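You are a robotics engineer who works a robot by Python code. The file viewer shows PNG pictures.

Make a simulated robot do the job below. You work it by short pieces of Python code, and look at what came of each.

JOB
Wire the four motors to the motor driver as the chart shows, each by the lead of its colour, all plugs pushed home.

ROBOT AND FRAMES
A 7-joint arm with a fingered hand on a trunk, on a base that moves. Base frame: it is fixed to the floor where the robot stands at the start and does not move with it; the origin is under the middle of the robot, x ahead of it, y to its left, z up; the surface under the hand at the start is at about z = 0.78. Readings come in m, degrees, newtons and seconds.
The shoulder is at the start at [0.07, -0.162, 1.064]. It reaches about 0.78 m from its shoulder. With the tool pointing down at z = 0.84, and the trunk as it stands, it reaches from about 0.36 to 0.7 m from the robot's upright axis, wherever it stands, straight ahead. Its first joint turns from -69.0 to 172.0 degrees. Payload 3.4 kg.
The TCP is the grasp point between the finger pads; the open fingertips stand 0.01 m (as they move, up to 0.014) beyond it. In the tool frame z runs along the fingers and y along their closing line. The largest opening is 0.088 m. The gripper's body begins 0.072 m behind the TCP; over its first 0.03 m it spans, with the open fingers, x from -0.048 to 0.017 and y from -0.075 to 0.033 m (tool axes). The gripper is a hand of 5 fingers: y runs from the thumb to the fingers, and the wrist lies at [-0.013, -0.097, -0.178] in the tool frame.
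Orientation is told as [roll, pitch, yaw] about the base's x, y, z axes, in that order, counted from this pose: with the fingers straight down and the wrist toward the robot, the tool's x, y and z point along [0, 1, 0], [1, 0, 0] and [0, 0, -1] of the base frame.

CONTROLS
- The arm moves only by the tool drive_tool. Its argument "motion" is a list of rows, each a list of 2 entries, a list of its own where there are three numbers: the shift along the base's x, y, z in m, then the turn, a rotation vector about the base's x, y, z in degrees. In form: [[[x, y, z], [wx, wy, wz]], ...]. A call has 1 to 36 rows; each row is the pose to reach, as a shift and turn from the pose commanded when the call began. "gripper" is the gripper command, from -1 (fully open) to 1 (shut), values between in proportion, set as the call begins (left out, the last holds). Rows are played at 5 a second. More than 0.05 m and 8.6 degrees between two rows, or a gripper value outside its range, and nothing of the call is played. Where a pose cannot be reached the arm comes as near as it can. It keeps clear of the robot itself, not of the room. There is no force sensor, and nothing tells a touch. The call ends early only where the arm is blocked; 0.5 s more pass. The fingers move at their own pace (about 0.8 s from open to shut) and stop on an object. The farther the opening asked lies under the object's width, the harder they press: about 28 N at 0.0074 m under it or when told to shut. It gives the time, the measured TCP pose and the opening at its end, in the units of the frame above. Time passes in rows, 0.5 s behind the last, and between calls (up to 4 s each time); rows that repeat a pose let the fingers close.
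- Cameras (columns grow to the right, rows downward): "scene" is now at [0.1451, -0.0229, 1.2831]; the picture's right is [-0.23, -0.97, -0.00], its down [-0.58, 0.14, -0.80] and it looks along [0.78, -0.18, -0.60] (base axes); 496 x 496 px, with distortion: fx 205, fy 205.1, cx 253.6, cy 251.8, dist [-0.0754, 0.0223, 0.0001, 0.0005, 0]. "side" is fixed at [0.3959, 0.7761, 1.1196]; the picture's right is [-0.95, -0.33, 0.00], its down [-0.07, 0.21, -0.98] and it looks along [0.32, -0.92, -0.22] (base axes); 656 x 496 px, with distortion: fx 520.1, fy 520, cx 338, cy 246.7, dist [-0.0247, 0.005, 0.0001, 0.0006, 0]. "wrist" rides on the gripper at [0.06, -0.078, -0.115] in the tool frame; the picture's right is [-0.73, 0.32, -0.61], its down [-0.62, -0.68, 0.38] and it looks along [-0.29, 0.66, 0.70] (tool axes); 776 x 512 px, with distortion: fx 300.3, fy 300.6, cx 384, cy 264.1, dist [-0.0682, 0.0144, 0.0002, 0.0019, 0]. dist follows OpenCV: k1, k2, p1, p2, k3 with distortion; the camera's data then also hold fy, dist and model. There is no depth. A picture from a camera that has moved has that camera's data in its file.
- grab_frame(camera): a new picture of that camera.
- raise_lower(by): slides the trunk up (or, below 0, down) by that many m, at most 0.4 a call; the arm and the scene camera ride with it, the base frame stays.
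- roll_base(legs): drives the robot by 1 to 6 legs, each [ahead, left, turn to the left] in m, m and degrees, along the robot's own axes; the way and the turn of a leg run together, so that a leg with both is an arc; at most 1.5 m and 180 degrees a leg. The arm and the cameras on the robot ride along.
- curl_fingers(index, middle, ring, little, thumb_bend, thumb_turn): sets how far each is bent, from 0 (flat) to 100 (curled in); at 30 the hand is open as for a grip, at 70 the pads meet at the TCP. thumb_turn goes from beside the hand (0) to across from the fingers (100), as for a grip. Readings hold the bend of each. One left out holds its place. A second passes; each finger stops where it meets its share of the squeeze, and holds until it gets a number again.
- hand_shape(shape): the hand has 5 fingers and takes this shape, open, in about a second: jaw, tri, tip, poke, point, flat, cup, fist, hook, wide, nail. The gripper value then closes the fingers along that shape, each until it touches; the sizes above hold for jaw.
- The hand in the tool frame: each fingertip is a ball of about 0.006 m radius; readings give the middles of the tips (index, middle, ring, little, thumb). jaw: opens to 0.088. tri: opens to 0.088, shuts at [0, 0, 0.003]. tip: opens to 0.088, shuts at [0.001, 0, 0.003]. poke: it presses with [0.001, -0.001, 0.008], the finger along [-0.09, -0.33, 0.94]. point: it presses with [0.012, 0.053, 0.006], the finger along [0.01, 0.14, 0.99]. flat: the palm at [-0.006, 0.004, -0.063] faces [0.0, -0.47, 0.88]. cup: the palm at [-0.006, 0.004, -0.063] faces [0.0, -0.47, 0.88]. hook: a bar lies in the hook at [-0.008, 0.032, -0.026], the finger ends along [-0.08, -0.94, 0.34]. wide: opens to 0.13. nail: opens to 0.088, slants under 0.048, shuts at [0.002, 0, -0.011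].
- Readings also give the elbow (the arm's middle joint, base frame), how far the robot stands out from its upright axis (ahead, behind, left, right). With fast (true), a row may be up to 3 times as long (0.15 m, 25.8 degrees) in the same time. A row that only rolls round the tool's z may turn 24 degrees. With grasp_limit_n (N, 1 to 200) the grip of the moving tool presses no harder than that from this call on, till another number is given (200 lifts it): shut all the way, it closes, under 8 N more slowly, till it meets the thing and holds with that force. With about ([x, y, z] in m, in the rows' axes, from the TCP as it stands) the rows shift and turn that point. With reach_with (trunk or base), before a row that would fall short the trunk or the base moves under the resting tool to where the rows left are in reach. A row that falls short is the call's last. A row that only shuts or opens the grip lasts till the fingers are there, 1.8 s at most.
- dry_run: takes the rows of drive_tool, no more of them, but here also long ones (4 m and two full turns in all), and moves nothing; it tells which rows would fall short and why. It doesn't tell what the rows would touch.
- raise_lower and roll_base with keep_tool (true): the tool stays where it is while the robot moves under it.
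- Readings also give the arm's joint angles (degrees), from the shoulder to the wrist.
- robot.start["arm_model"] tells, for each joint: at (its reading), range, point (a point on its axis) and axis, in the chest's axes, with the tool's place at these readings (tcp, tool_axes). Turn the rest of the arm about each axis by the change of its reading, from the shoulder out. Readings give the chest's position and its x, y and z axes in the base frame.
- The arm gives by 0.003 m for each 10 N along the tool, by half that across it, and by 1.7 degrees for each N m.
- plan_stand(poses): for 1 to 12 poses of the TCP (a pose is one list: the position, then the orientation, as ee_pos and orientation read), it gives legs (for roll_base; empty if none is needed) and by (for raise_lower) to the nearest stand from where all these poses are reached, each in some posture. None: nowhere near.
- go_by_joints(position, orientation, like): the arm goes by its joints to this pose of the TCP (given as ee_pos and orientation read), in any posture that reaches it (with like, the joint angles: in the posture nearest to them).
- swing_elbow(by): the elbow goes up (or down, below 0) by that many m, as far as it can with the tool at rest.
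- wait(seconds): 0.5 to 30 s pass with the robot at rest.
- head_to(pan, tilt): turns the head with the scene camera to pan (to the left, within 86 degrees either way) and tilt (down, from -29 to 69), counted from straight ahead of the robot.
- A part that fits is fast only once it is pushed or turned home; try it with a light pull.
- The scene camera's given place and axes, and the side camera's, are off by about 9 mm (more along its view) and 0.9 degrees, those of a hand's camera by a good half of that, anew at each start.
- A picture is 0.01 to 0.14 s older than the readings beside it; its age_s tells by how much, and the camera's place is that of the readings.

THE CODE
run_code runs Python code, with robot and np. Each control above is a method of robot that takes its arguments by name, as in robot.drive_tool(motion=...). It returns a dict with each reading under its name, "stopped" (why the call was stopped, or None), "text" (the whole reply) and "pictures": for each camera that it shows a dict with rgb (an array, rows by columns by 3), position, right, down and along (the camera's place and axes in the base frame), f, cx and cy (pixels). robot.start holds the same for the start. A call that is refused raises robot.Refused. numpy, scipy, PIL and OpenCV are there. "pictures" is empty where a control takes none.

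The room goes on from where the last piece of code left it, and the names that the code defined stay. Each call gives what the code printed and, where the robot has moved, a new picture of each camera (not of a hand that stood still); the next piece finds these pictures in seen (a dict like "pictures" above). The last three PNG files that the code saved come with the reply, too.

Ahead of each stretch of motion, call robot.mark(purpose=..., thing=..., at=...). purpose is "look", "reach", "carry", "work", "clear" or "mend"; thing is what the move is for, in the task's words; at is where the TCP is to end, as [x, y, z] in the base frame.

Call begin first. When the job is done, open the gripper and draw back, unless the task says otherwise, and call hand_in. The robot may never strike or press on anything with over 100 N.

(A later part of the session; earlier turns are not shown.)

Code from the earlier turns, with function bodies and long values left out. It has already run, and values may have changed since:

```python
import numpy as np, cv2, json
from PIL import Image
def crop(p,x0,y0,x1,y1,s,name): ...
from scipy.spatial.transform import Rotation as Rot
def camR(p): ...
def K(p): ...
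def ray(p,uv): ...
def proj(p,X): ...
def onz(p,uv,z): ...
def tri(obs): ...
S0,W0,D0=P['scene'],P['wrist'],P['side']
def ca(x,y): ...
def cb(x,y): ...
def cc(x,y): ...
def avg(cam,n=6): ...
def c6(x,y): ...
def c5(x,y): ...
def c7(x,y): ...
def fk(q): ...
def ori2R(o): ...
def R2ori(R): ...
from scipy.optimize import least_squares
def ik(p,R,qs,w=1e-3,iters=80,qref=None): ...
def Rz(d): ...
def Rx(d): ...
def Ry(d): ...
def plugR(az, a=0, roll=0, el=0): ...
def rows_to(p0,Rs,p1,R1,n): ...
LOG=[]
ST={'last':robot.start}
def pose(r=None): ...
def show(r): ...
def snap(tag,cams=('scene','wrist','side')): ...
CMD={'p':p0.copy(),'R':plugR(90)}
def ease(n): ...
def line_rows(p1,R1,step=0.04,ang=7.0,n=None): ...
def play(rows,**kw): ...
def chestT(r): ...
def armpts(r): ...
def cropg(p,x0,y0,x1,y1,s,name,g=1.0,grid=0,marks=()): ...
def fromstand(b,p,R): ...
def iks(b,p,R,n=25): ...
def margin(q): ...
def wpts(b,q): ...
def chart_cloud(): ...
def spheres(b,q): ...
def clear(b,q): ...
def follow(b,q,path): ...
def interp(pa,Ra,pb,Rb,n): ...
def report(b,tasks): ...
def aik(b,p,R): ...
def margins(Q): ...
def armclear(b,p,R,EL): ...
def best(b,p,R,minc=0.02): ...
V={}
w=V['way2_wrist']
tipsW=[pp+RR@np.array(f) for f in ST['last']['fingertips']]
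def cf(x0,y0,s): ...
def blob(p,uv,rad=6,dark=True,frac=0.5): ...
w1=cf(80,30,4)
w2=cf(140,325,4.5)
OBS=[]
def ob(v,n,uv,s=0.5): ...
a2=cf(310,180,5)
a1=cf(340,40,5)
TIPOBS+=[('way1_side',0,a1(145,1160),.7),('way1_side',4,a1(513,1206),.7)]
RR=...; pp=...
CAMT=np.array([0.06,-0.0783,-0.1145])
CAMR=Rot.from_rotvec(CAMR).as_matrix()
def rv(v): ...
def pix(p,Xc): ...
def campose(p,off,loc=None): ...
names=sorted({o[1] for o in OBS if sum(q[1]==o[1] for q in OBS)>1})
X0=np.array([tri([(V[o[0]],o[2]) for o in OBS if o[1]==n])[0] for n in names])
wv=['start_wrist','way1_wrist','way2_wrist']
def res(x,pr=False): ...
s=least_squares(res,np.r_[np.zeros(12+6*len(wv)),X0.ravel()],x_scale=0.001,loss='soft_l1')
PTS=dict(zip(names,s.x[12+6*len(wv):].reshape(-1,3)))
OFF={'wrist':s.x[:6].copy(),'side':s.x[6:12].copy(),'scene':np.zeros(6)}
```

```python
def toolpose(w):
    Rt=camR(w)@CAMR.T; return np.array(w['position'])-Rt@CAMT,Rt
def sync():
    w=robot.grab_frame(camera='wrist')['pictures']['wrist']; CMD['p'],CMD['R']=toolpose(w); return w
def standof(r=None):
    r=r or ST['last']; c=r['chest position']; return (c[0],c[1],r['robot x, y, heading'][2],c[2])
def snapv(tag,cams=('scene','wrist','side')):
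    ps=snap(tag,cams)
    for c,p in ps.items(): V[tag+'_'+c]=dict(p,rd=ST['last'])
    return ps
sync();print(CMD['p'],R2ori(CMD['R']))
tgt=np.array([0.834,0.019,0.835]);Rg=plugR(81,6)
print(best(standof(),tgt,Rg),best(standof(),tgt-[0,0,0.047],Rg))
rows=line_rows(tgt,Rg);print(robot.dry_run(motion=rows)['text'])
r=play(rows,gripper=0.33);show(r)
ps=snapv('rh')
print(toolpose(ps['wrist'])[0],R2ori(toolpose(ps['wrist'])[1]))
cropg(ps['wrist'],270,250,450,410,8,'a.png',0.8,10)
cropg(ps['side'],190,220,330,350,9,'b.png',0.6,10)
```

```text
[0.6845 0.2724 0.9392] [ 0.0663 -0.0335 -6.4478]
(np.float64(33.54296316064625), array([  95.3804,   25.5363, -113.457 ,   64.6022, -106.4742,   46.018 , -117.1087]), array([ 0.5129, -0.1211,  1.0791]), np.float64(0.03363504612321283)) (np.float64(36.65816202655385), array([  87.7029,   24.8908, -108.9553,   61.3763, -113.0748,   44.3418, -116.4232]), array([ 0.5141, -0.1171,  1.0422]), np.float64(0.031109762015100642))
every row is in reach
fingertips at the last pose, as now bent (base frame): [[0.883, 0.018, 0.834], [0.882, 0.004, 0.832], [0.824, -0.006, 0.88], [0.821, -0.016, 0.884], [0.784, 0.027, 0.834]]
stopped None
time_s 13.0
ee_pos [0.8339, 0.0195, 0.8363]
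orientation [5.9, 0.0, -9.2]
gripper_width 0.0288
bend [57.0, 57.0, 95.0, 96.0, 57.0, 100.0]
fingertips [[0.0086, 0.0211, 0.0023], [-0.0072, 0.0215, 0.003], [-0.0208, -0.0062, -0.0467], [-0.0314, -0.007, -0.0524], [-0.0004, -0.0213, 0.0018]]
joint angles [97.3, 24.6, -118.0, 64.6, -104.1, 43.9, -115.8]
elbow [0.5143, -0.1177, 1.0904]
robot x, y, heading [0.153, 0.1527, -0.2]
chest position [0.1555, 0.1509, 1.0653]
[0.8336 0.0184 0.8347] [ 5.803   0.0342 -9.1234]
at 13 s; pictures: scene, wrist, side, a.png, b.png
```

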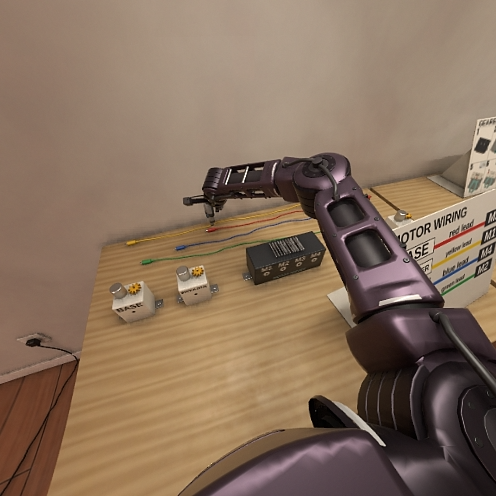

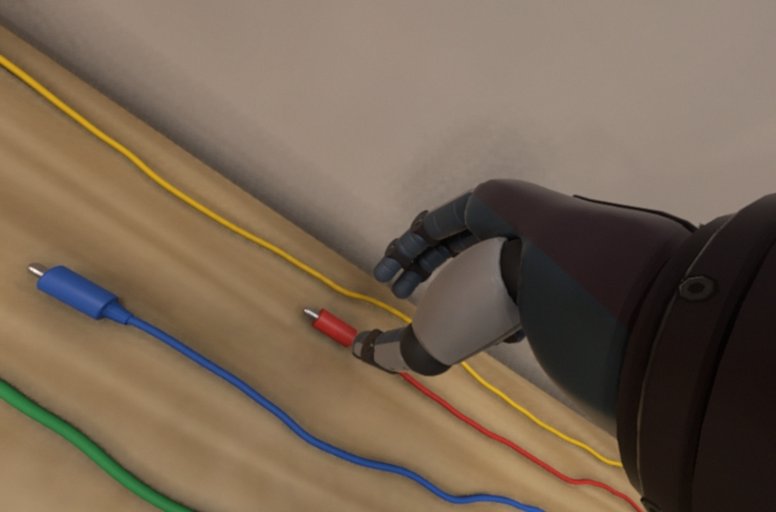

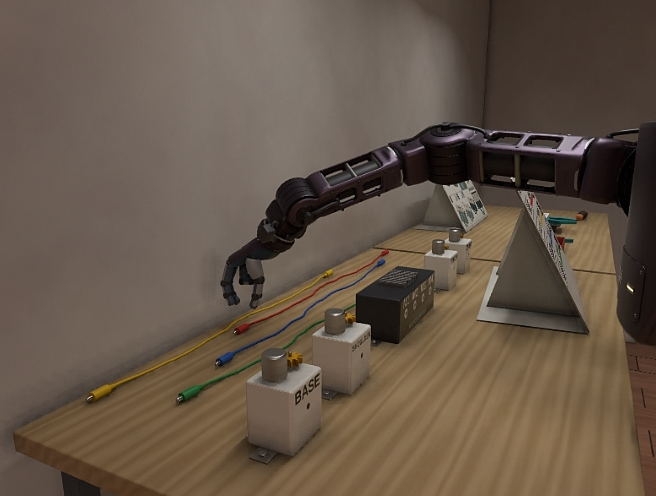

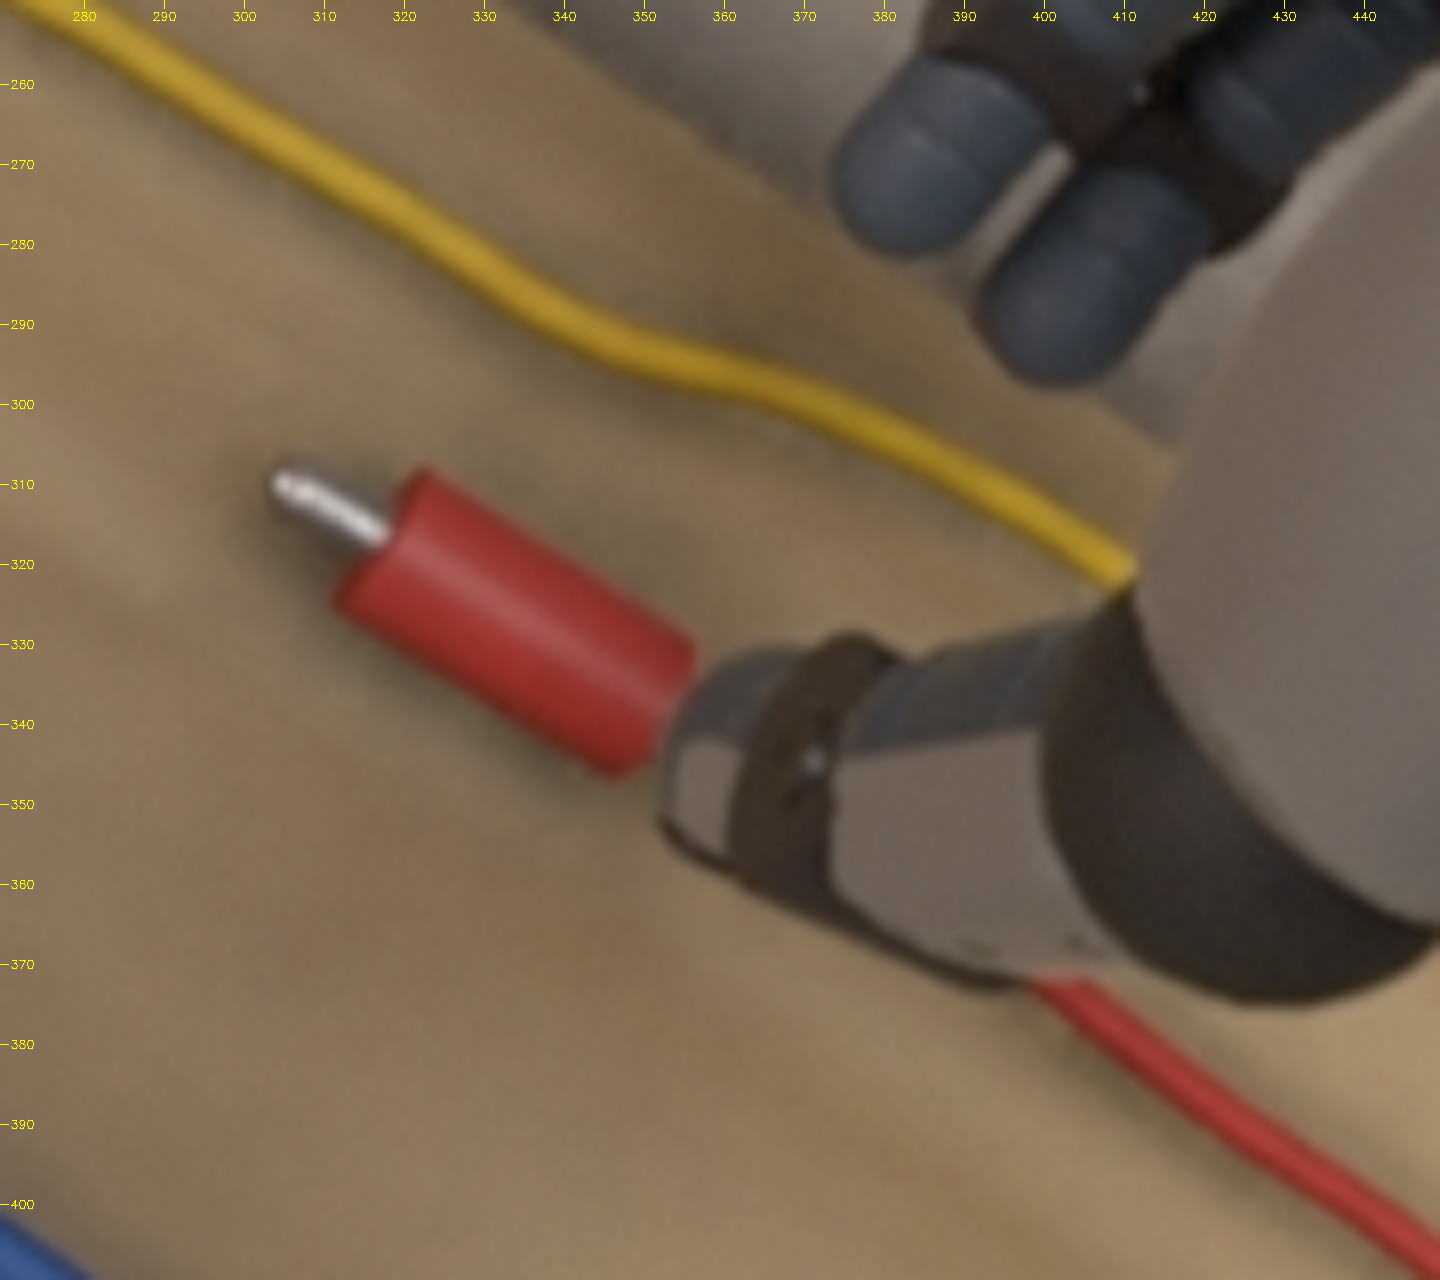

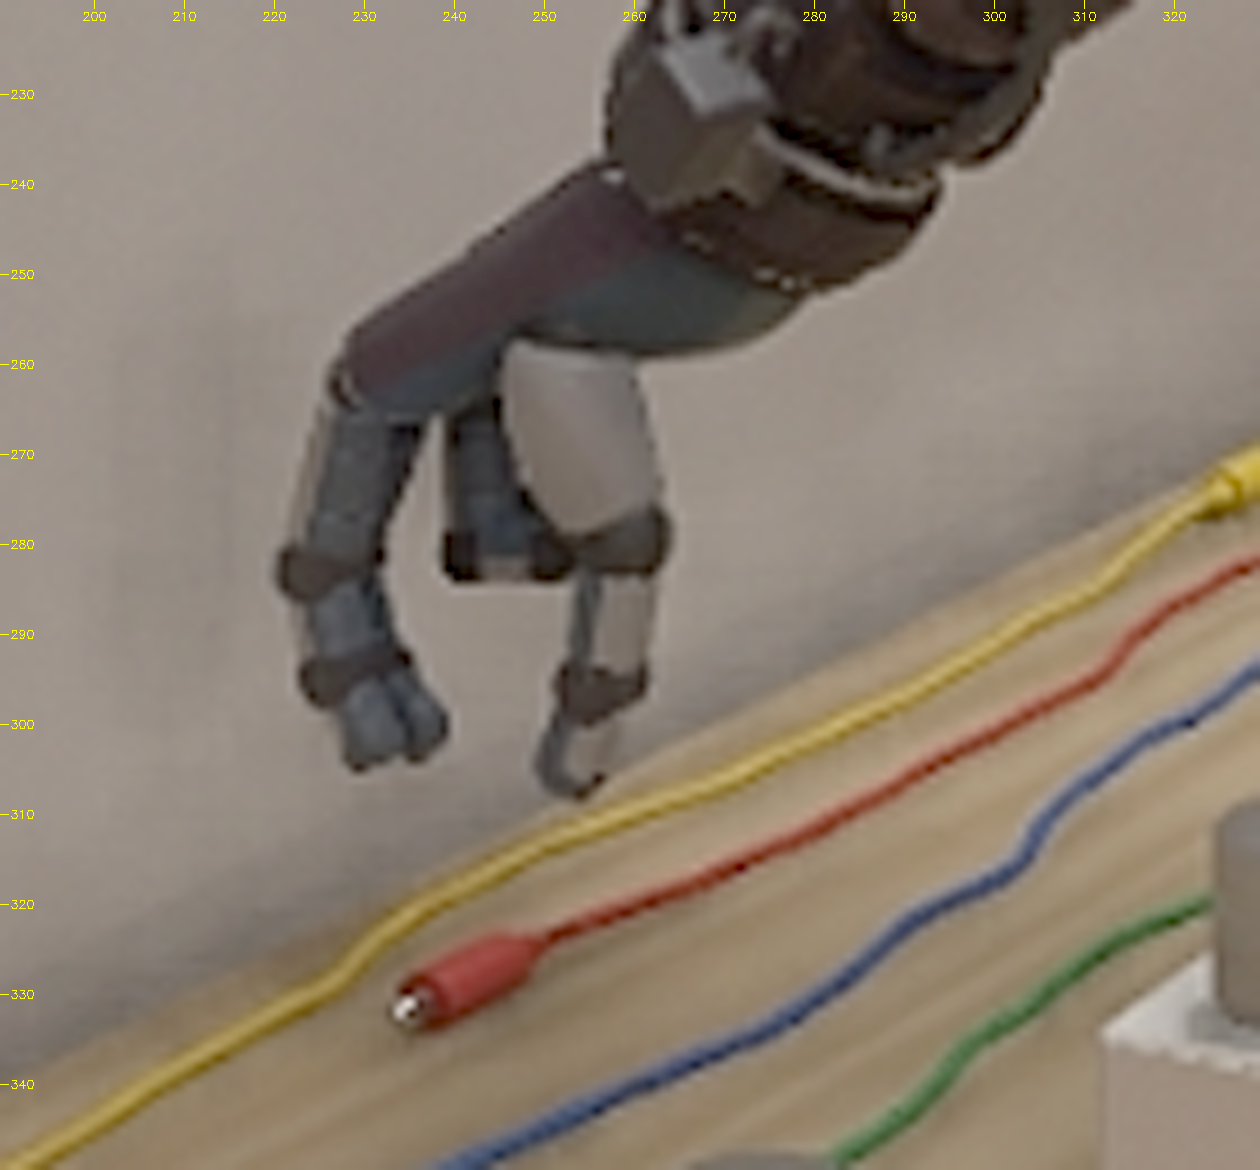

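```python
from scipy import ndimage as ndi
def cp(k,loc=None):
    p=V[k] if isinstance(k,str) else k
    cam='wrist' if p['rgb'].shape[1]==776 else 'side' if p['rgb'].shape[1]==656 else 'scene'
    return campose(p,OFF[cam],loc if loc is not None else p.get('loc'))
def cal(k):
    p=V[k] if isinstance(k,str) else k
    o,R=cp(p);return dict(p,position=o,right=R[:,0],down=R[:,1],along=R[:,2])
def und(p,uv):
    return cv2.undistortPointsIter(np.array(uv,float).reshape(-1,1,2),K(p),np.array(p['dist'],float),None,None,(3,50,1e-10))[:,0]*p['f']
def dis(p,n): return pix(p,np.c_[n/p['f'],np.ones(len(n))])
def nproj(p,o,R,X):
    Xc=(X-o)@R;return Xc[:,:2]/Xc[:,2:]*p['f']
from scipy.spatial import ConvexHull
def hull(n): return n[ConvexHull(n).vertices]
def sdist(H,X):
    e=np.roll(H,-1,0)-H;l=np.linalg.norm(e,axis=1);k=l>1e-7;nn=np.c_[e[k,1],-e[k,0]]/l[k,None]
    return (X@nn.T-(nn*H[k]).sum(1)).max(1)
def hsamples(H,sp=1.5):
    e=np.roll(H,-1,0)-H;l=np.linalg.norm(e,axis=1);c=np.r_[0,np.cumsum(l)];t=np.arange(0,c[-1],sp);i=np.searchsorted(c,t,'right')-1
    return H[i]+e[i]*((t-c[i])/l[i])[:,None],np.c_[e[i,1],-e[i,0]]/l[i,None]
def profile(p,pts,nrm,ts):
    uv=dis(p,(pts[:,None]+nrm[:,None]*ts[None,:,None]).reshape(-1,2))
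    if 'sm' not in p: p['sm']=ndi.gaussian_filter(p['rgb'].astype(float),(0.5,0.5,0))
    if 'spl' not in p: p['spl']=[ndi.spline_filter(p['sm'][...,c],3) for c in range(3)]
    v=np.stack([ndi.map_coordinates(p['spl'][c],[uv[:,1],uv[:,0]],order=3,prefilter=False,mode='nearest') for c in range(3)],-1).reshape(len(pts),len(ts),3)
    h,w=p['rgb'].shape[:2];ok=((uv[:,0]>1)&(uv[:,0]<w-2)&(uv[:,1]>1)&(uv[:,1]<h-2)).reshape(len(pts),-1).all(1)
    return v,ok
def colness(v,col):
    v=v+4;s=v.sum(-1);R_,G_,B_=v[...,0]/s,v[...,1]/s,v[...,2]/s
    return {'red':(R_-G_-0.13)/0.3,'green':(G_-R_+0.07)/0.35,'blue':(B_-R_+0.17)/0.5,'yellow':(0.24-B_)/0.16}[col]
def edges(p,pts,nrm,rng=3.0,col=None,gmin=3.0):
    ts=np.arange(-rng-2.5,rng+2.51,0.25);v,ok=profile(p,pts,nrm,ts)
    g=np.linalg.norm(np.gradient(v,ts,axis=1),axis=2);m=np.abs(ts)<=rng
    if col:
        c=colness(v,col);cin=np.roll(c,8,1);cout=np.roll(c,-8,1);good=(cin>0.5)&(cout<0.45)&(cin-cout>0.35)
        g2=g*good*m
    else: g2=g*m*np.exp(-0.5*(ts/(1.5*rng))**2)
    i=np.clip(g2.argmax(1),1,len(ts)-2);a=np.arange(len(pts))
    if not col:
        for _ in range(3): i=np.clip(np.where(g[a,i+1]>g[a,i],i+1,np.where(g[a,i-1]>g[a,i],i-1,i)),1,len(ts)-2)
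    gm,g0,gp=g[a,i-1],g[a,i],g[a,i+1];pk=(g0>=gm)&(g0>=gp)&(g2[a,i]>0)&(g0>gmin)
    t=ts[i]+0.25*0.5*(gm-gp)/np.where(np.abs(gm-2*g0+gp)>1e-9,gm-2*g0+gp,-1e-9)
    return pts+nrm*t[:,None],ok&pk,g0
TH=np.linspace(0,2*np.pi,48,endpoint=False)
def axes_of(az,el):
    u=np.array([np.cos(el)*np.cos(az),np.cos(el)*np.sin(az),np.sin(el)]);a=np.array([-np.sin(az),np.cos(az),0]);return u,a,np.cross(u,a)
def cylpts(F,az,el,L,r,bev=0.0004):
    u,a,b=axes_of(az,el);C=np.outer(np.cos(TH),a)+np.outer(np.sin(TH),b)
    return np.vstack([F+C*(r-bev),F-u*bev+C*r,F-u*(L-bev)+C*r,F-u*L+C*(r-bev)])
def drawfit(p,polys,pts,box,s,name,g=0.8):
    c=cropg(p,*box,s,None,g,10)
    def tr(n): return ((dis(p,n)-[box[0],box[1]]+.5)*s-.5)
    for H in polys:
        q=hsamples(H,1.0)[0] if len(H)>2 else H[0]+np.linspace(0,1,30)[:,None]*(H[1]-H[0])
        cv2.polylines(c,[(tr(q)*16).astype(np.int32)],len(H)>2,(0,255,255),1,cv2.LINE_AA,4)
    if pts is not None and len(pts):
        for q in tr(pts): cv2.circle(c,(int(round(q[0])),int(round(q[1]))),2,(255,0,255),-1)
    if name: Image.fromarray(c).save(name)
    return c
PL={'L':0.026,'r':0.006,'Lp':0.010}
def fitplug(views,col,F,az,el=0.,zfix=None,free_dims=False,prior=None,rngs=(5,3,2,2),elsig=0.01):
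    x=np.r_[F,az,el,PL['L'],PL['r']];cams=[cp(v) for v in views]
    for rg in rngs:
        M=[]
        for v,(o,R) in zip(views,cams):
            p=V[v];H=hull(nproj(p,o,R,cylpts(x[:3],*x[3:])));pts,nr=hsamples(H,1.0);e,ok,g=edges(p,pts,nr,rg,col);M.append(e[ok])
        def f(y):
            r=[sdist(hull(nproj(V[v],o,R,cylpts(y[:3],*y[3:]))),m)/0.3 for v,(o,R),m in zip(views,cams,M)]
            pr=[(y[5]-PL['L'])/(0.01 if free_dims else 2e-5),(y[6]-PL['r'])/(0.01 if free_dims else 1e-4),(y[4]-el)/elsig*3]
            if zfix is not None: pr.append((y[2]-zfix)/2e-5)
            r=np.concatenate(r);r=r/np.sqrt(1+(r/1.5)**2)**1*1.0
            return np.r_[r,pr,prior(y) if prior else []]
        s=least_squares(f,x,x_scale=[1e-3]*3+[0.03,0.03,1e-3,1e-3],diff_step=None);x=s.x
    rms=[float(np.median(np.abs(sdist(hull(nproj(V[v],o,R,cylpts(x[:3],*x[3:]))),m)))) for v,(o,R),m in zip(views,cams,M)]
    return x,M,rms
def showplug(v,x,M,name,s=10,half=45):
    p=V[v];o,R=cp(v);u=axes_of(x[3],x[4])[0]
    H=hull(nproj(p,o,R,cylpts(x[:3],*x[3:])));Hp=hull(nproj(p,o,R,cylpts(x[:3]+u*PL['Lp'],x[3],x[4],PL['Lp'],PL.get('rp',0.00275),0.001)))
    c=dis(p,H.mean(0)[None])[0].astype(int);box=(max(0,c[0]-half-10),max(0,c[1]-half),c[0]+half+10,c[1]+half)
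    return drawfit(p,[H,Hp],M,box,s,name)
w=cal('rh_wrist')
Fr=onz(w,(317,316),0.785);Fb=onz(w,(50,277),0.785);print(Fr,Fb,onz(w,(351,339),0.785),onz(w,(107,304),0.785))
xb,Mb,rm=fitplug(['rh_wrist','way1_wrist','start_side'],'blue',Fb,np.radians(82),free_dims=True);print(xb,np.degrees(xb[3:5]),rm)
xr,Mr,rm=fitplug(['rh_wrist','start_wrist','rh_side'],'red',Fr,np.radians(82),free_dims=True);print(xr,np.degrees(xr[3:5]),rm)
showplug('rh_wrist',xb,Mb[0],'a.png',9,60);showplug('rh_wrist',xr,Mr[0],'b.png',12,40);
```

```text
[0.8383 0.0369 0.785 ] [0.7995 0.1542 0.785 ] [0.8341 0.0114 0.785 ] [0.7985 0.1297 0.785 ]
[ 0.7993  0.1533  0.7869  1.4665 -0.001   0.0256  0.0062] [84.0261 -0.0601] [0.07941754566281611, 0.25412709768171027, 0.3555509629579543]
[0.8369 0.0374 0.7869 1.4438 0.0002 0.0255 0.0062] [82.7239  0.0114] [0.08681895525608496, 0.07362487139913299, 0.19329623143882557]
at 13 s; pictures: a.png, b.png
```

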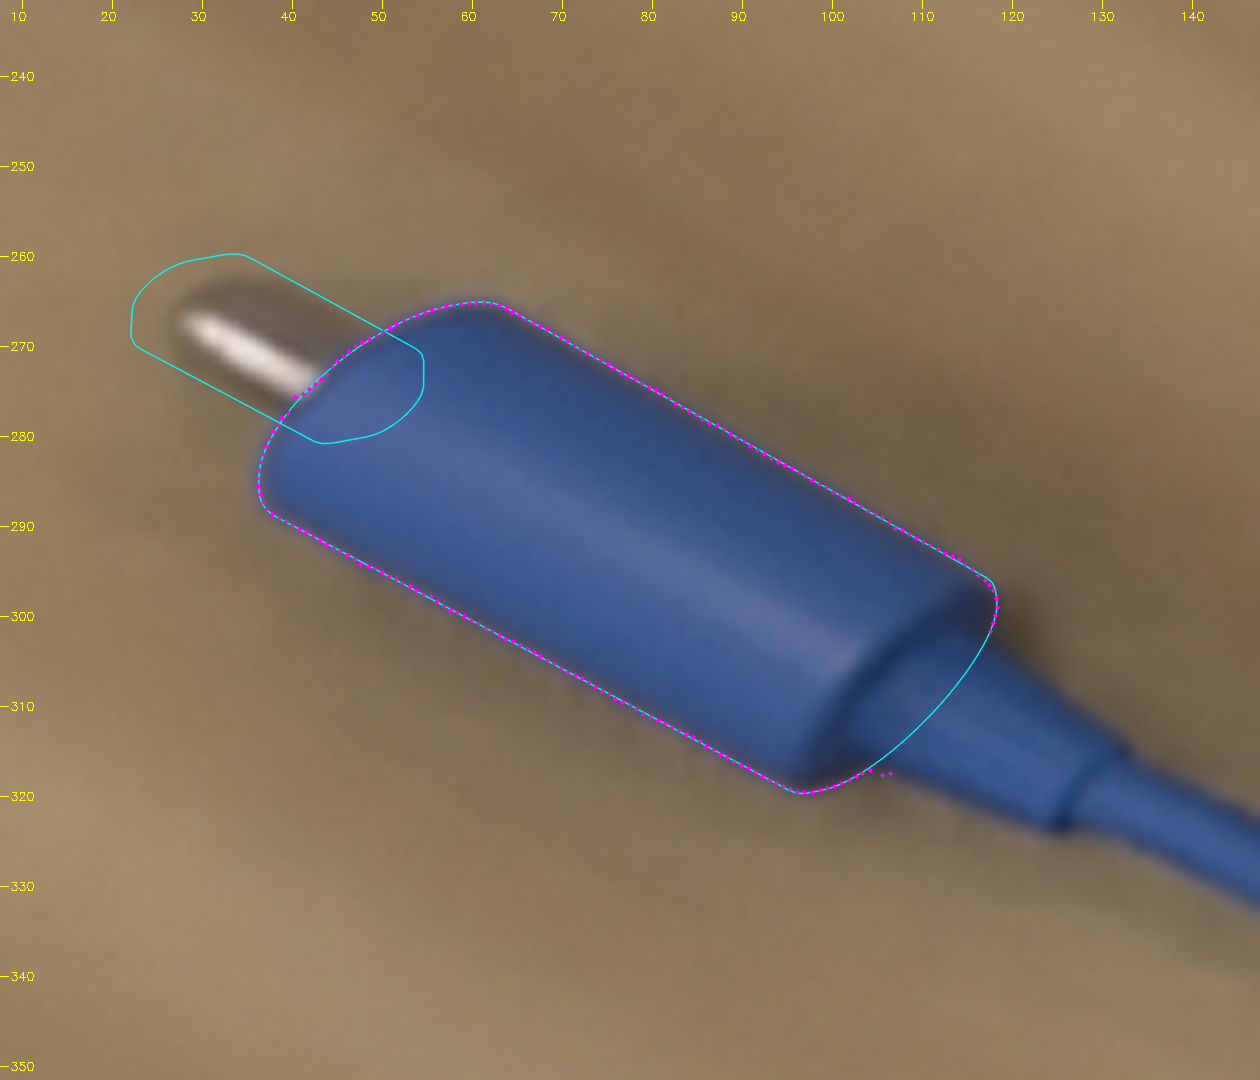

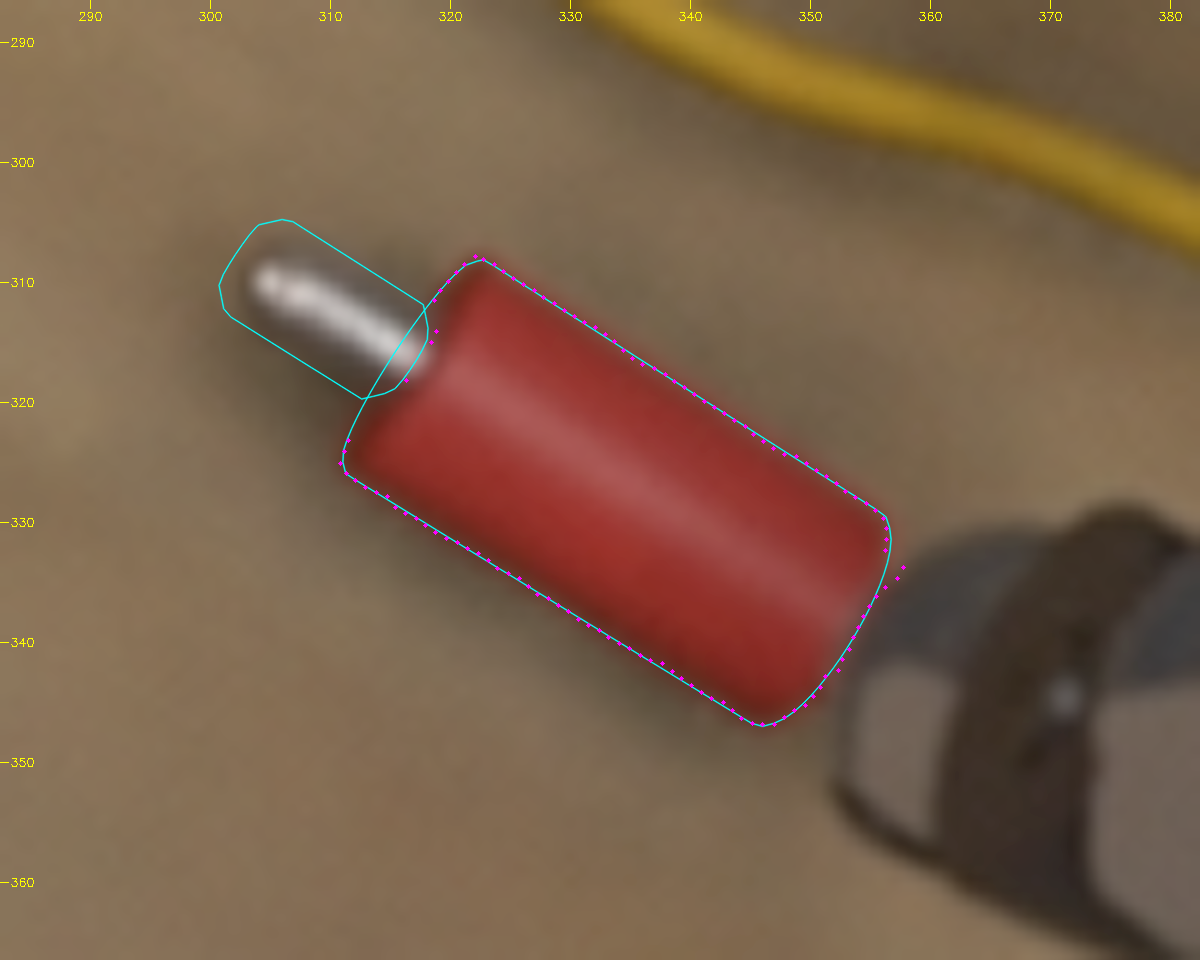

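```python
PL.update(L=0.0255,r=0.0062,Lp=0.009,rp=0.0025)
def tipspx(k,cam='wrist'):
    t,Rt=toolpose(V[k+'_wrist']);f=np.array(V[k+'_wrist']['rd']['fingertips']);return proj(cal(k+'_'+cam),t+f@Rt.T)
print(tipspx('rh')[[0,1,4]],tipspx('rh','side')[[0,1,4]])
def goto(p1,R1,w=None,**kw):
    # shift by the difference from the measured pose
    n=kw.pop('n',None);step=kw.pop('step',0.04);sync();return play(line_rows(np.array(p1,float),R1,step=step,n=n),**kw)
u=axes_of(xr[3],0)[0];G=xr[:3]-u*0.0167;G[2]=0.7900;Rg=plugR(np.degrees(xr[3]),6)
print(G)
robot.mark(purpose='reach',thing='red lead',at=[float(v) for v in G])
r=goto(G,Rg,n=5);show(r)
ps=snapv('rd');t,Rt=toolpose(ps['wrist']);print(t,R2ori(Rt))
x,M,rm=fitplug(['rd_wrist'],'red',xr[:3],xr[3],zfix=xr[2]);print(x,np.degrees(x[3]),rm,'in tool',Rt.T@(x[:3]-t))
showplug('rd_wrist',x,M[0],'a.png',9,60)
cropg(ps['side'],200,280,290,350,14,'b.png',0.6,10,tipspx('rd','side')[[0,1,4]])
```

```text
[[382.5564 269.8769]
 [402.6147 287.6157]
 [366.4701 346.1806]] [[231.8419 301.0187]
 [237.5398 299.7885]
 [254.5706 303.7235]]
[0.8348 0.0208 0.79  ]
stopped None
time_s 14.4
ee_pos [0.8345, 0.0213, 0.7913]
orientation [6.1, 0.0, -7.3]
gripper_width 0.0289
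bend [57.0, 57.0, 95.0, 96.0, 57.0, 100.0]
fingertips [[0.0086, 0.0211, 0.0023], [-0.0072, 0.0215, 0.003], [-0.0208, -0.0062, -0.0467], [-0.0314, -0.007, -0.0524], [-0.0004, -0.0213, 0.0018]]
joint angles [91.9, 23.2, -118.3, 60.9, -106.3, 38.9, -116.6]
elbow [0.5163, -0.1074, 1.0589]
robot x, y, heading [0.153, 0.1527, -0.2]
chest position [0.1554, 0.151, 1.0654]
[0.8348 0.0198 0.7922] [ 6.0177 -0.1526 -7.1131]
[ 0.8371  0.0359  0.7869  1.4593 -0.0003  0.0255  0.0063] 83.6097475571122 [0.2210235126473119] in tool [0.0156 0.0002 0.007 ]
at 14 s; pictures: scene, wrist, side, a.png, b.png
```

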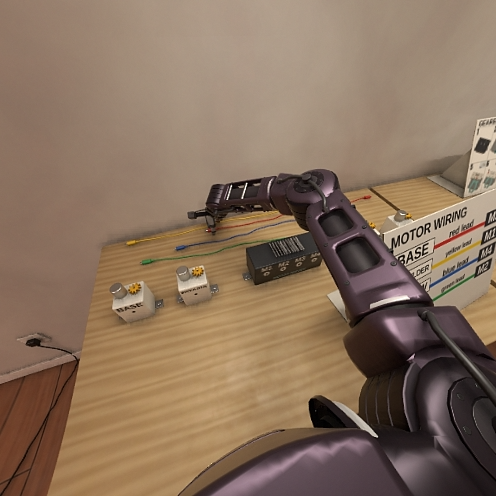

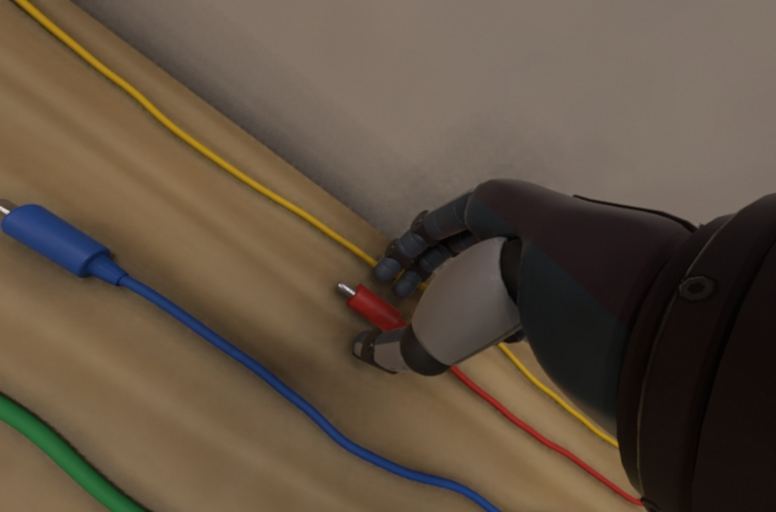

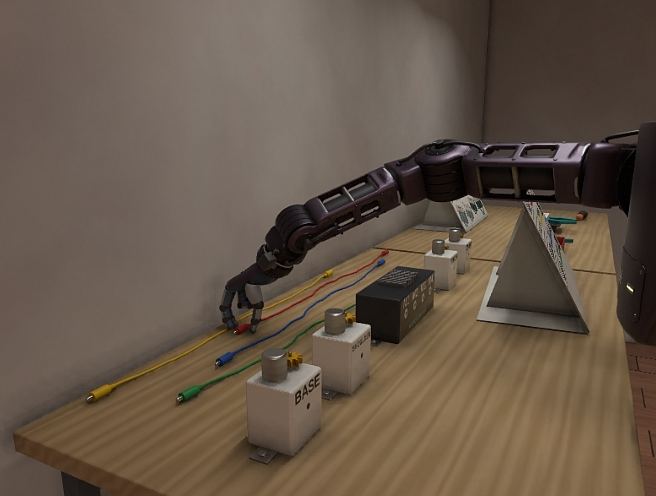

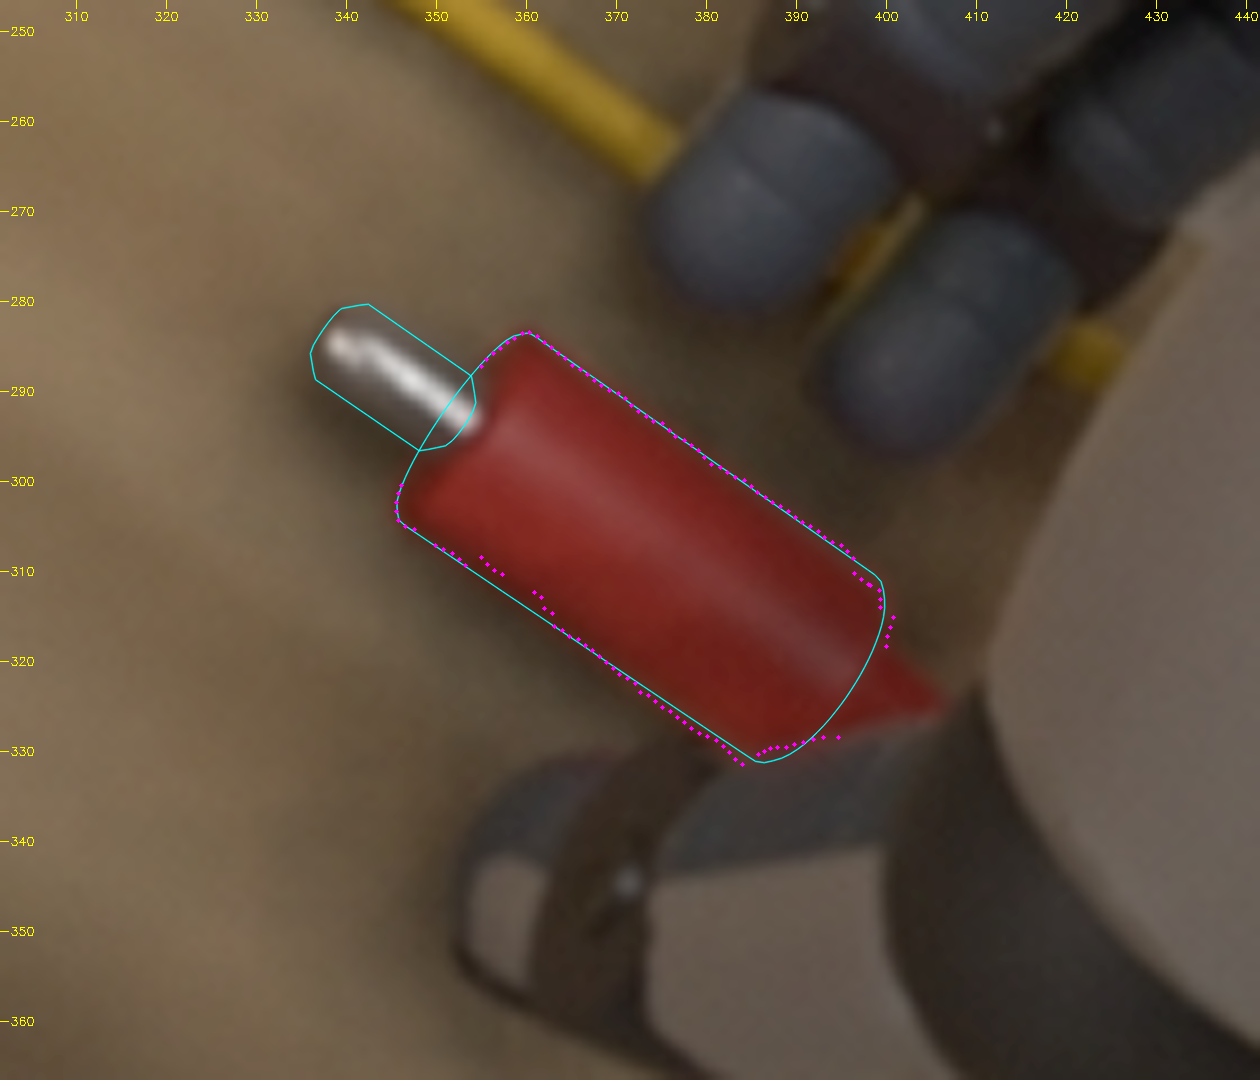

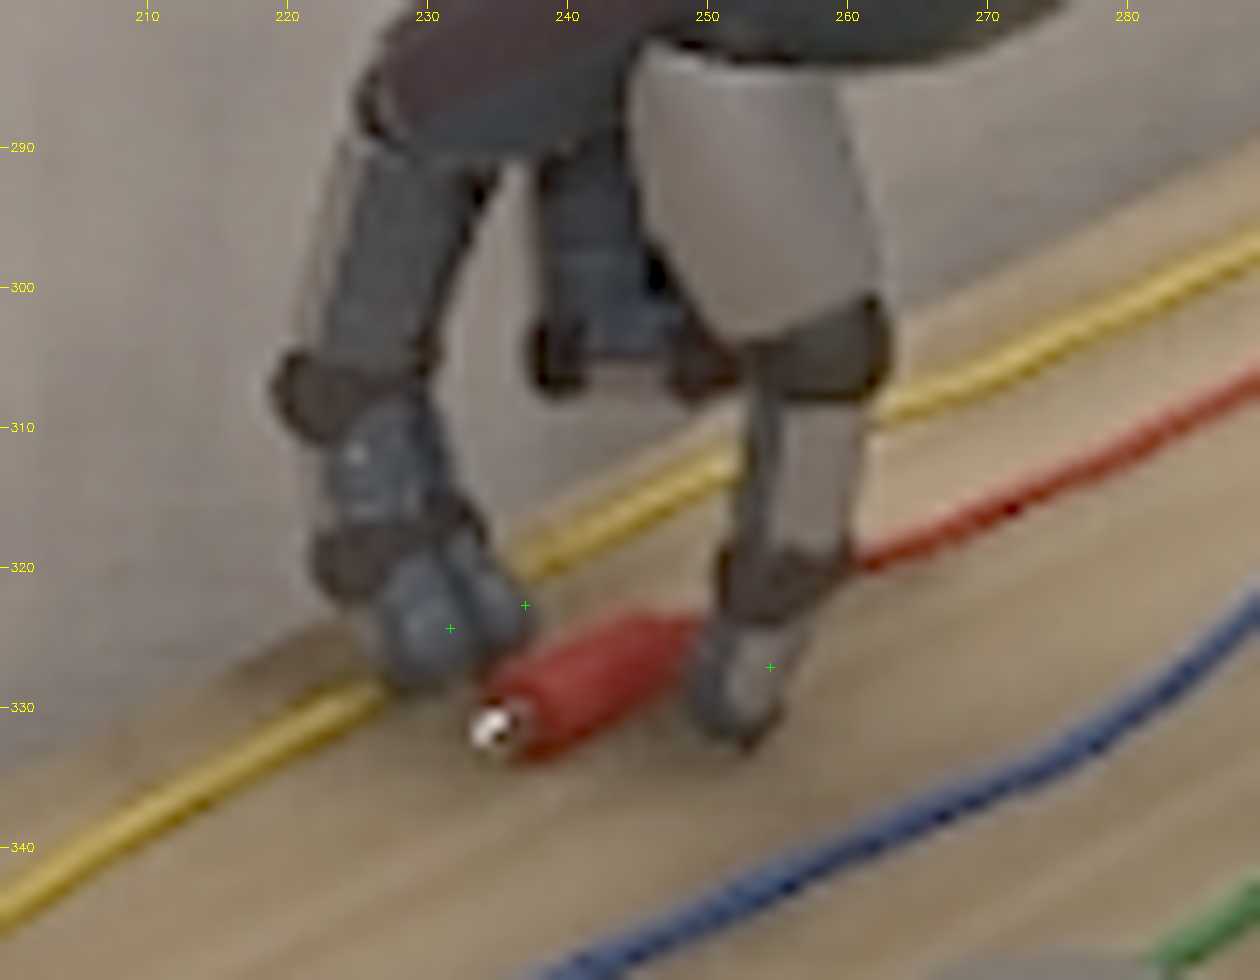

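```python
Z=[[0.,0.,0.],[0.,0.,0.]]
r=play([Z],gripper=1.0);show(r)
ps=snapv('rg');t,Rt=toolpose(ps['wrist']);print(t,R2ori(Rt))
x,M,rm=fitplug(['rg_wrist'],'red',xr[:3],xr[3],zfix=xr[2]);print(x,np.degrees(x[3]),rm,'in tool',Rt.T@(x[:3]-t))
showplug('rg_wrist',x,M[0],'a.png',9,60)
cropg(ps['side'],200,280,290,350,14,'b.png',0.6,10,tipspx('rg','side')[[0,1,4]])
```

```text
stopped None
time_s 16.0
ee_pos [0.8371, 0.0226, 0.7901]
orientation [6.2, 0.0, -7.3]
gripper_width 0.0095
bend [67.0, 68.0, 97.0, 98.0, 67.0, 100.0]
fingertips [[0.0031, 0.0094, 0.0024], [-0.0079, 0.0088, 0.0026], [-0.0211, -0.0052, -0.0488], [-0.0306, -0.0061, -0.0528], [0.0003, -0.0092, 0.002]]
joint angles [91.8, 23.0, -118.2, 60.7, -106.1, 38.8, -116.8]
elbow [0.5144, -0.1081, 1.0613]
robot x, y, heading [0.153, 0.1527, -0.2]
chest position [0.1553, 0.1498, 1.0643]
[0.8348 0.0195 0.7923] [ 6.0574 -0.1411 -7.1324]
[ 0.8437  0.0337  0.7869  1.1167 -0.0001  0.0255  0.0062] 63.981584526187284 [0.12762484846219735] in tool [0.0145 0.0071 0.007 ]
at 16 s; pictures: scene, wrist, side, a.png, b.png
```

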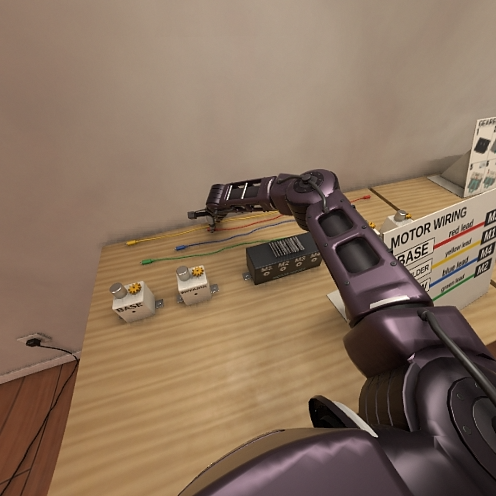

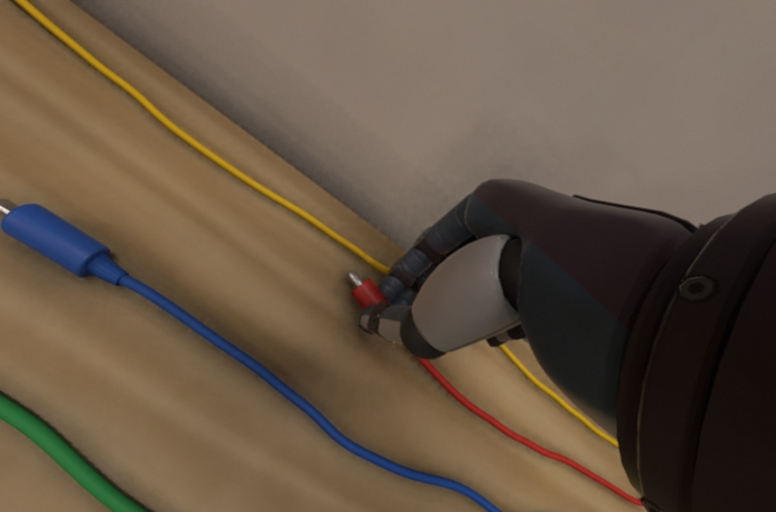

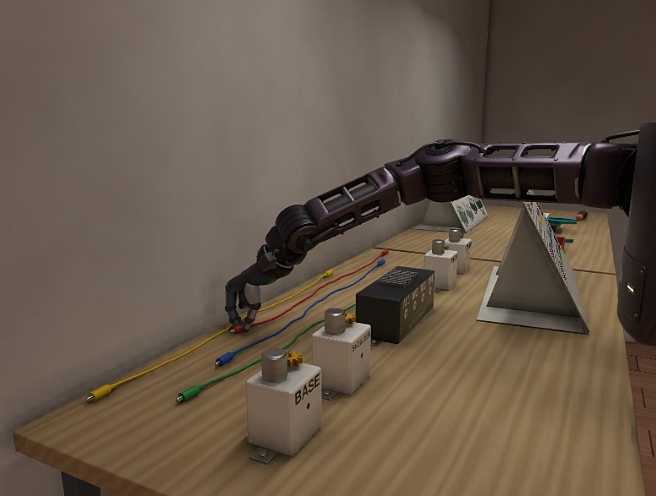

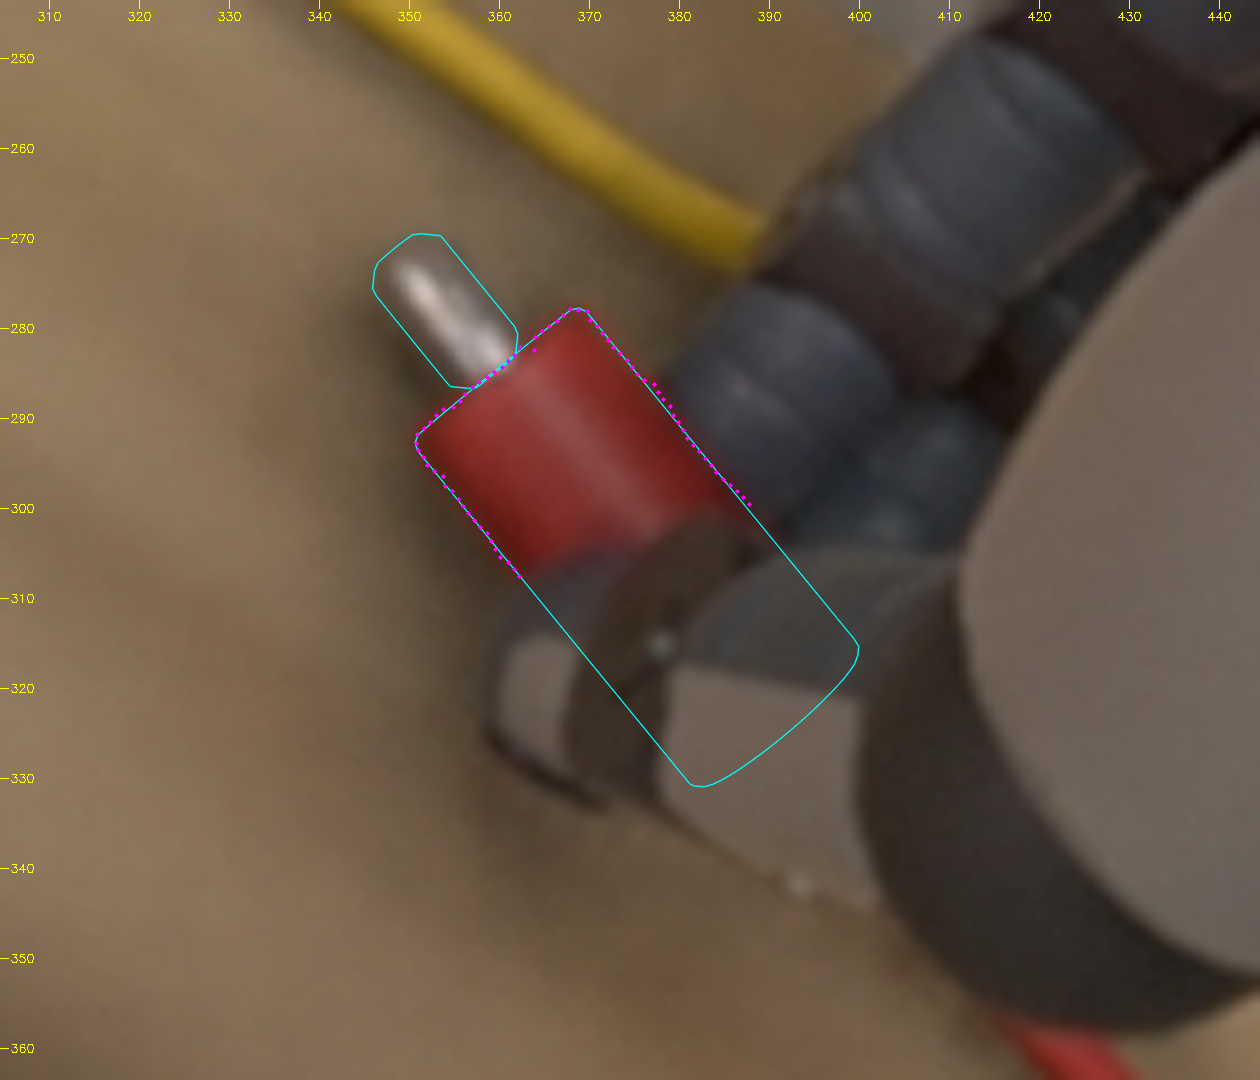

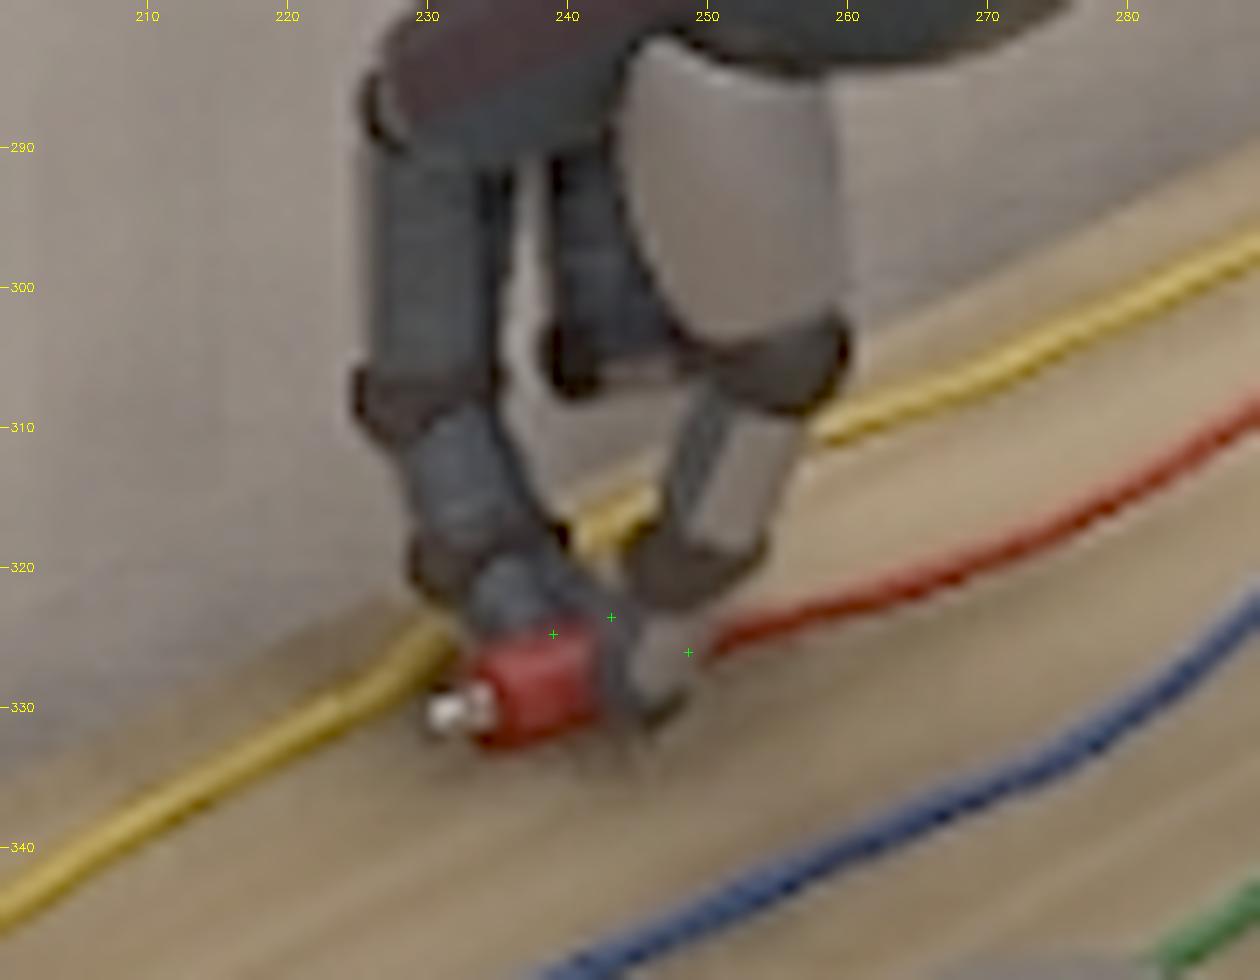

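```python
robot.mark(purpose='carry',thing='red lead',at=[0.50,-0.14,0.83])
def shift(d,n=None,R=None,step=0.04,**kw):
    return play(line_rows(CMD['p']+np.array(d,float),CMD['R'] if R is None else R,n=n,step=step),**kw)
r=shift([0,0,0.11],n=6);show(r)
ps=snapv('rl');t,Rt=toolpose(ps['wrist']);print(t,R2ori(Rt))
cropg(ps['wrist'],320,250,440,360,10,'a.png',0.7,10,tipspx('rl')[[0,1,4]])
cropg(ps['side'],200,220,300,345,10,'b.png',0.6,10,tipspx('rl','side')[[0,1,4]])
```

```text
stopped None
time_s 18.1
ee_pos [0.8367, 0.0218, 0.9017]
orientation [6.2, 0.0, -7.4]
gripper_width 0.0
bend [72.0, 74.0, 99.0, 100.0, 71.0, 100.0]
fingertips [[0.0069, 0.002, 0.0018], [-0.008, -0.0042, -0.0012], [-0.0209, -0.0064, -0.0515], [-0.0308, -0.0069, -0.056], [0.0007, 0.0088, -0.0018]]
joint angles [102.8, 25.4, -113.8, 64.8, -98.1, 49.8, -123.7]
elbow [0.5089, -0.1177, 1.1169]
robot x, y, heading [0.153, 0.1527, -0.2]
chest position [0.1546, 0.1501, 1.0649]
[0.8355 0.0238 0.9009] [ 6.0981 -0.0507 -7.2373]
at 18 s; pictures: scene, wrist, side, a.png, b.png
```

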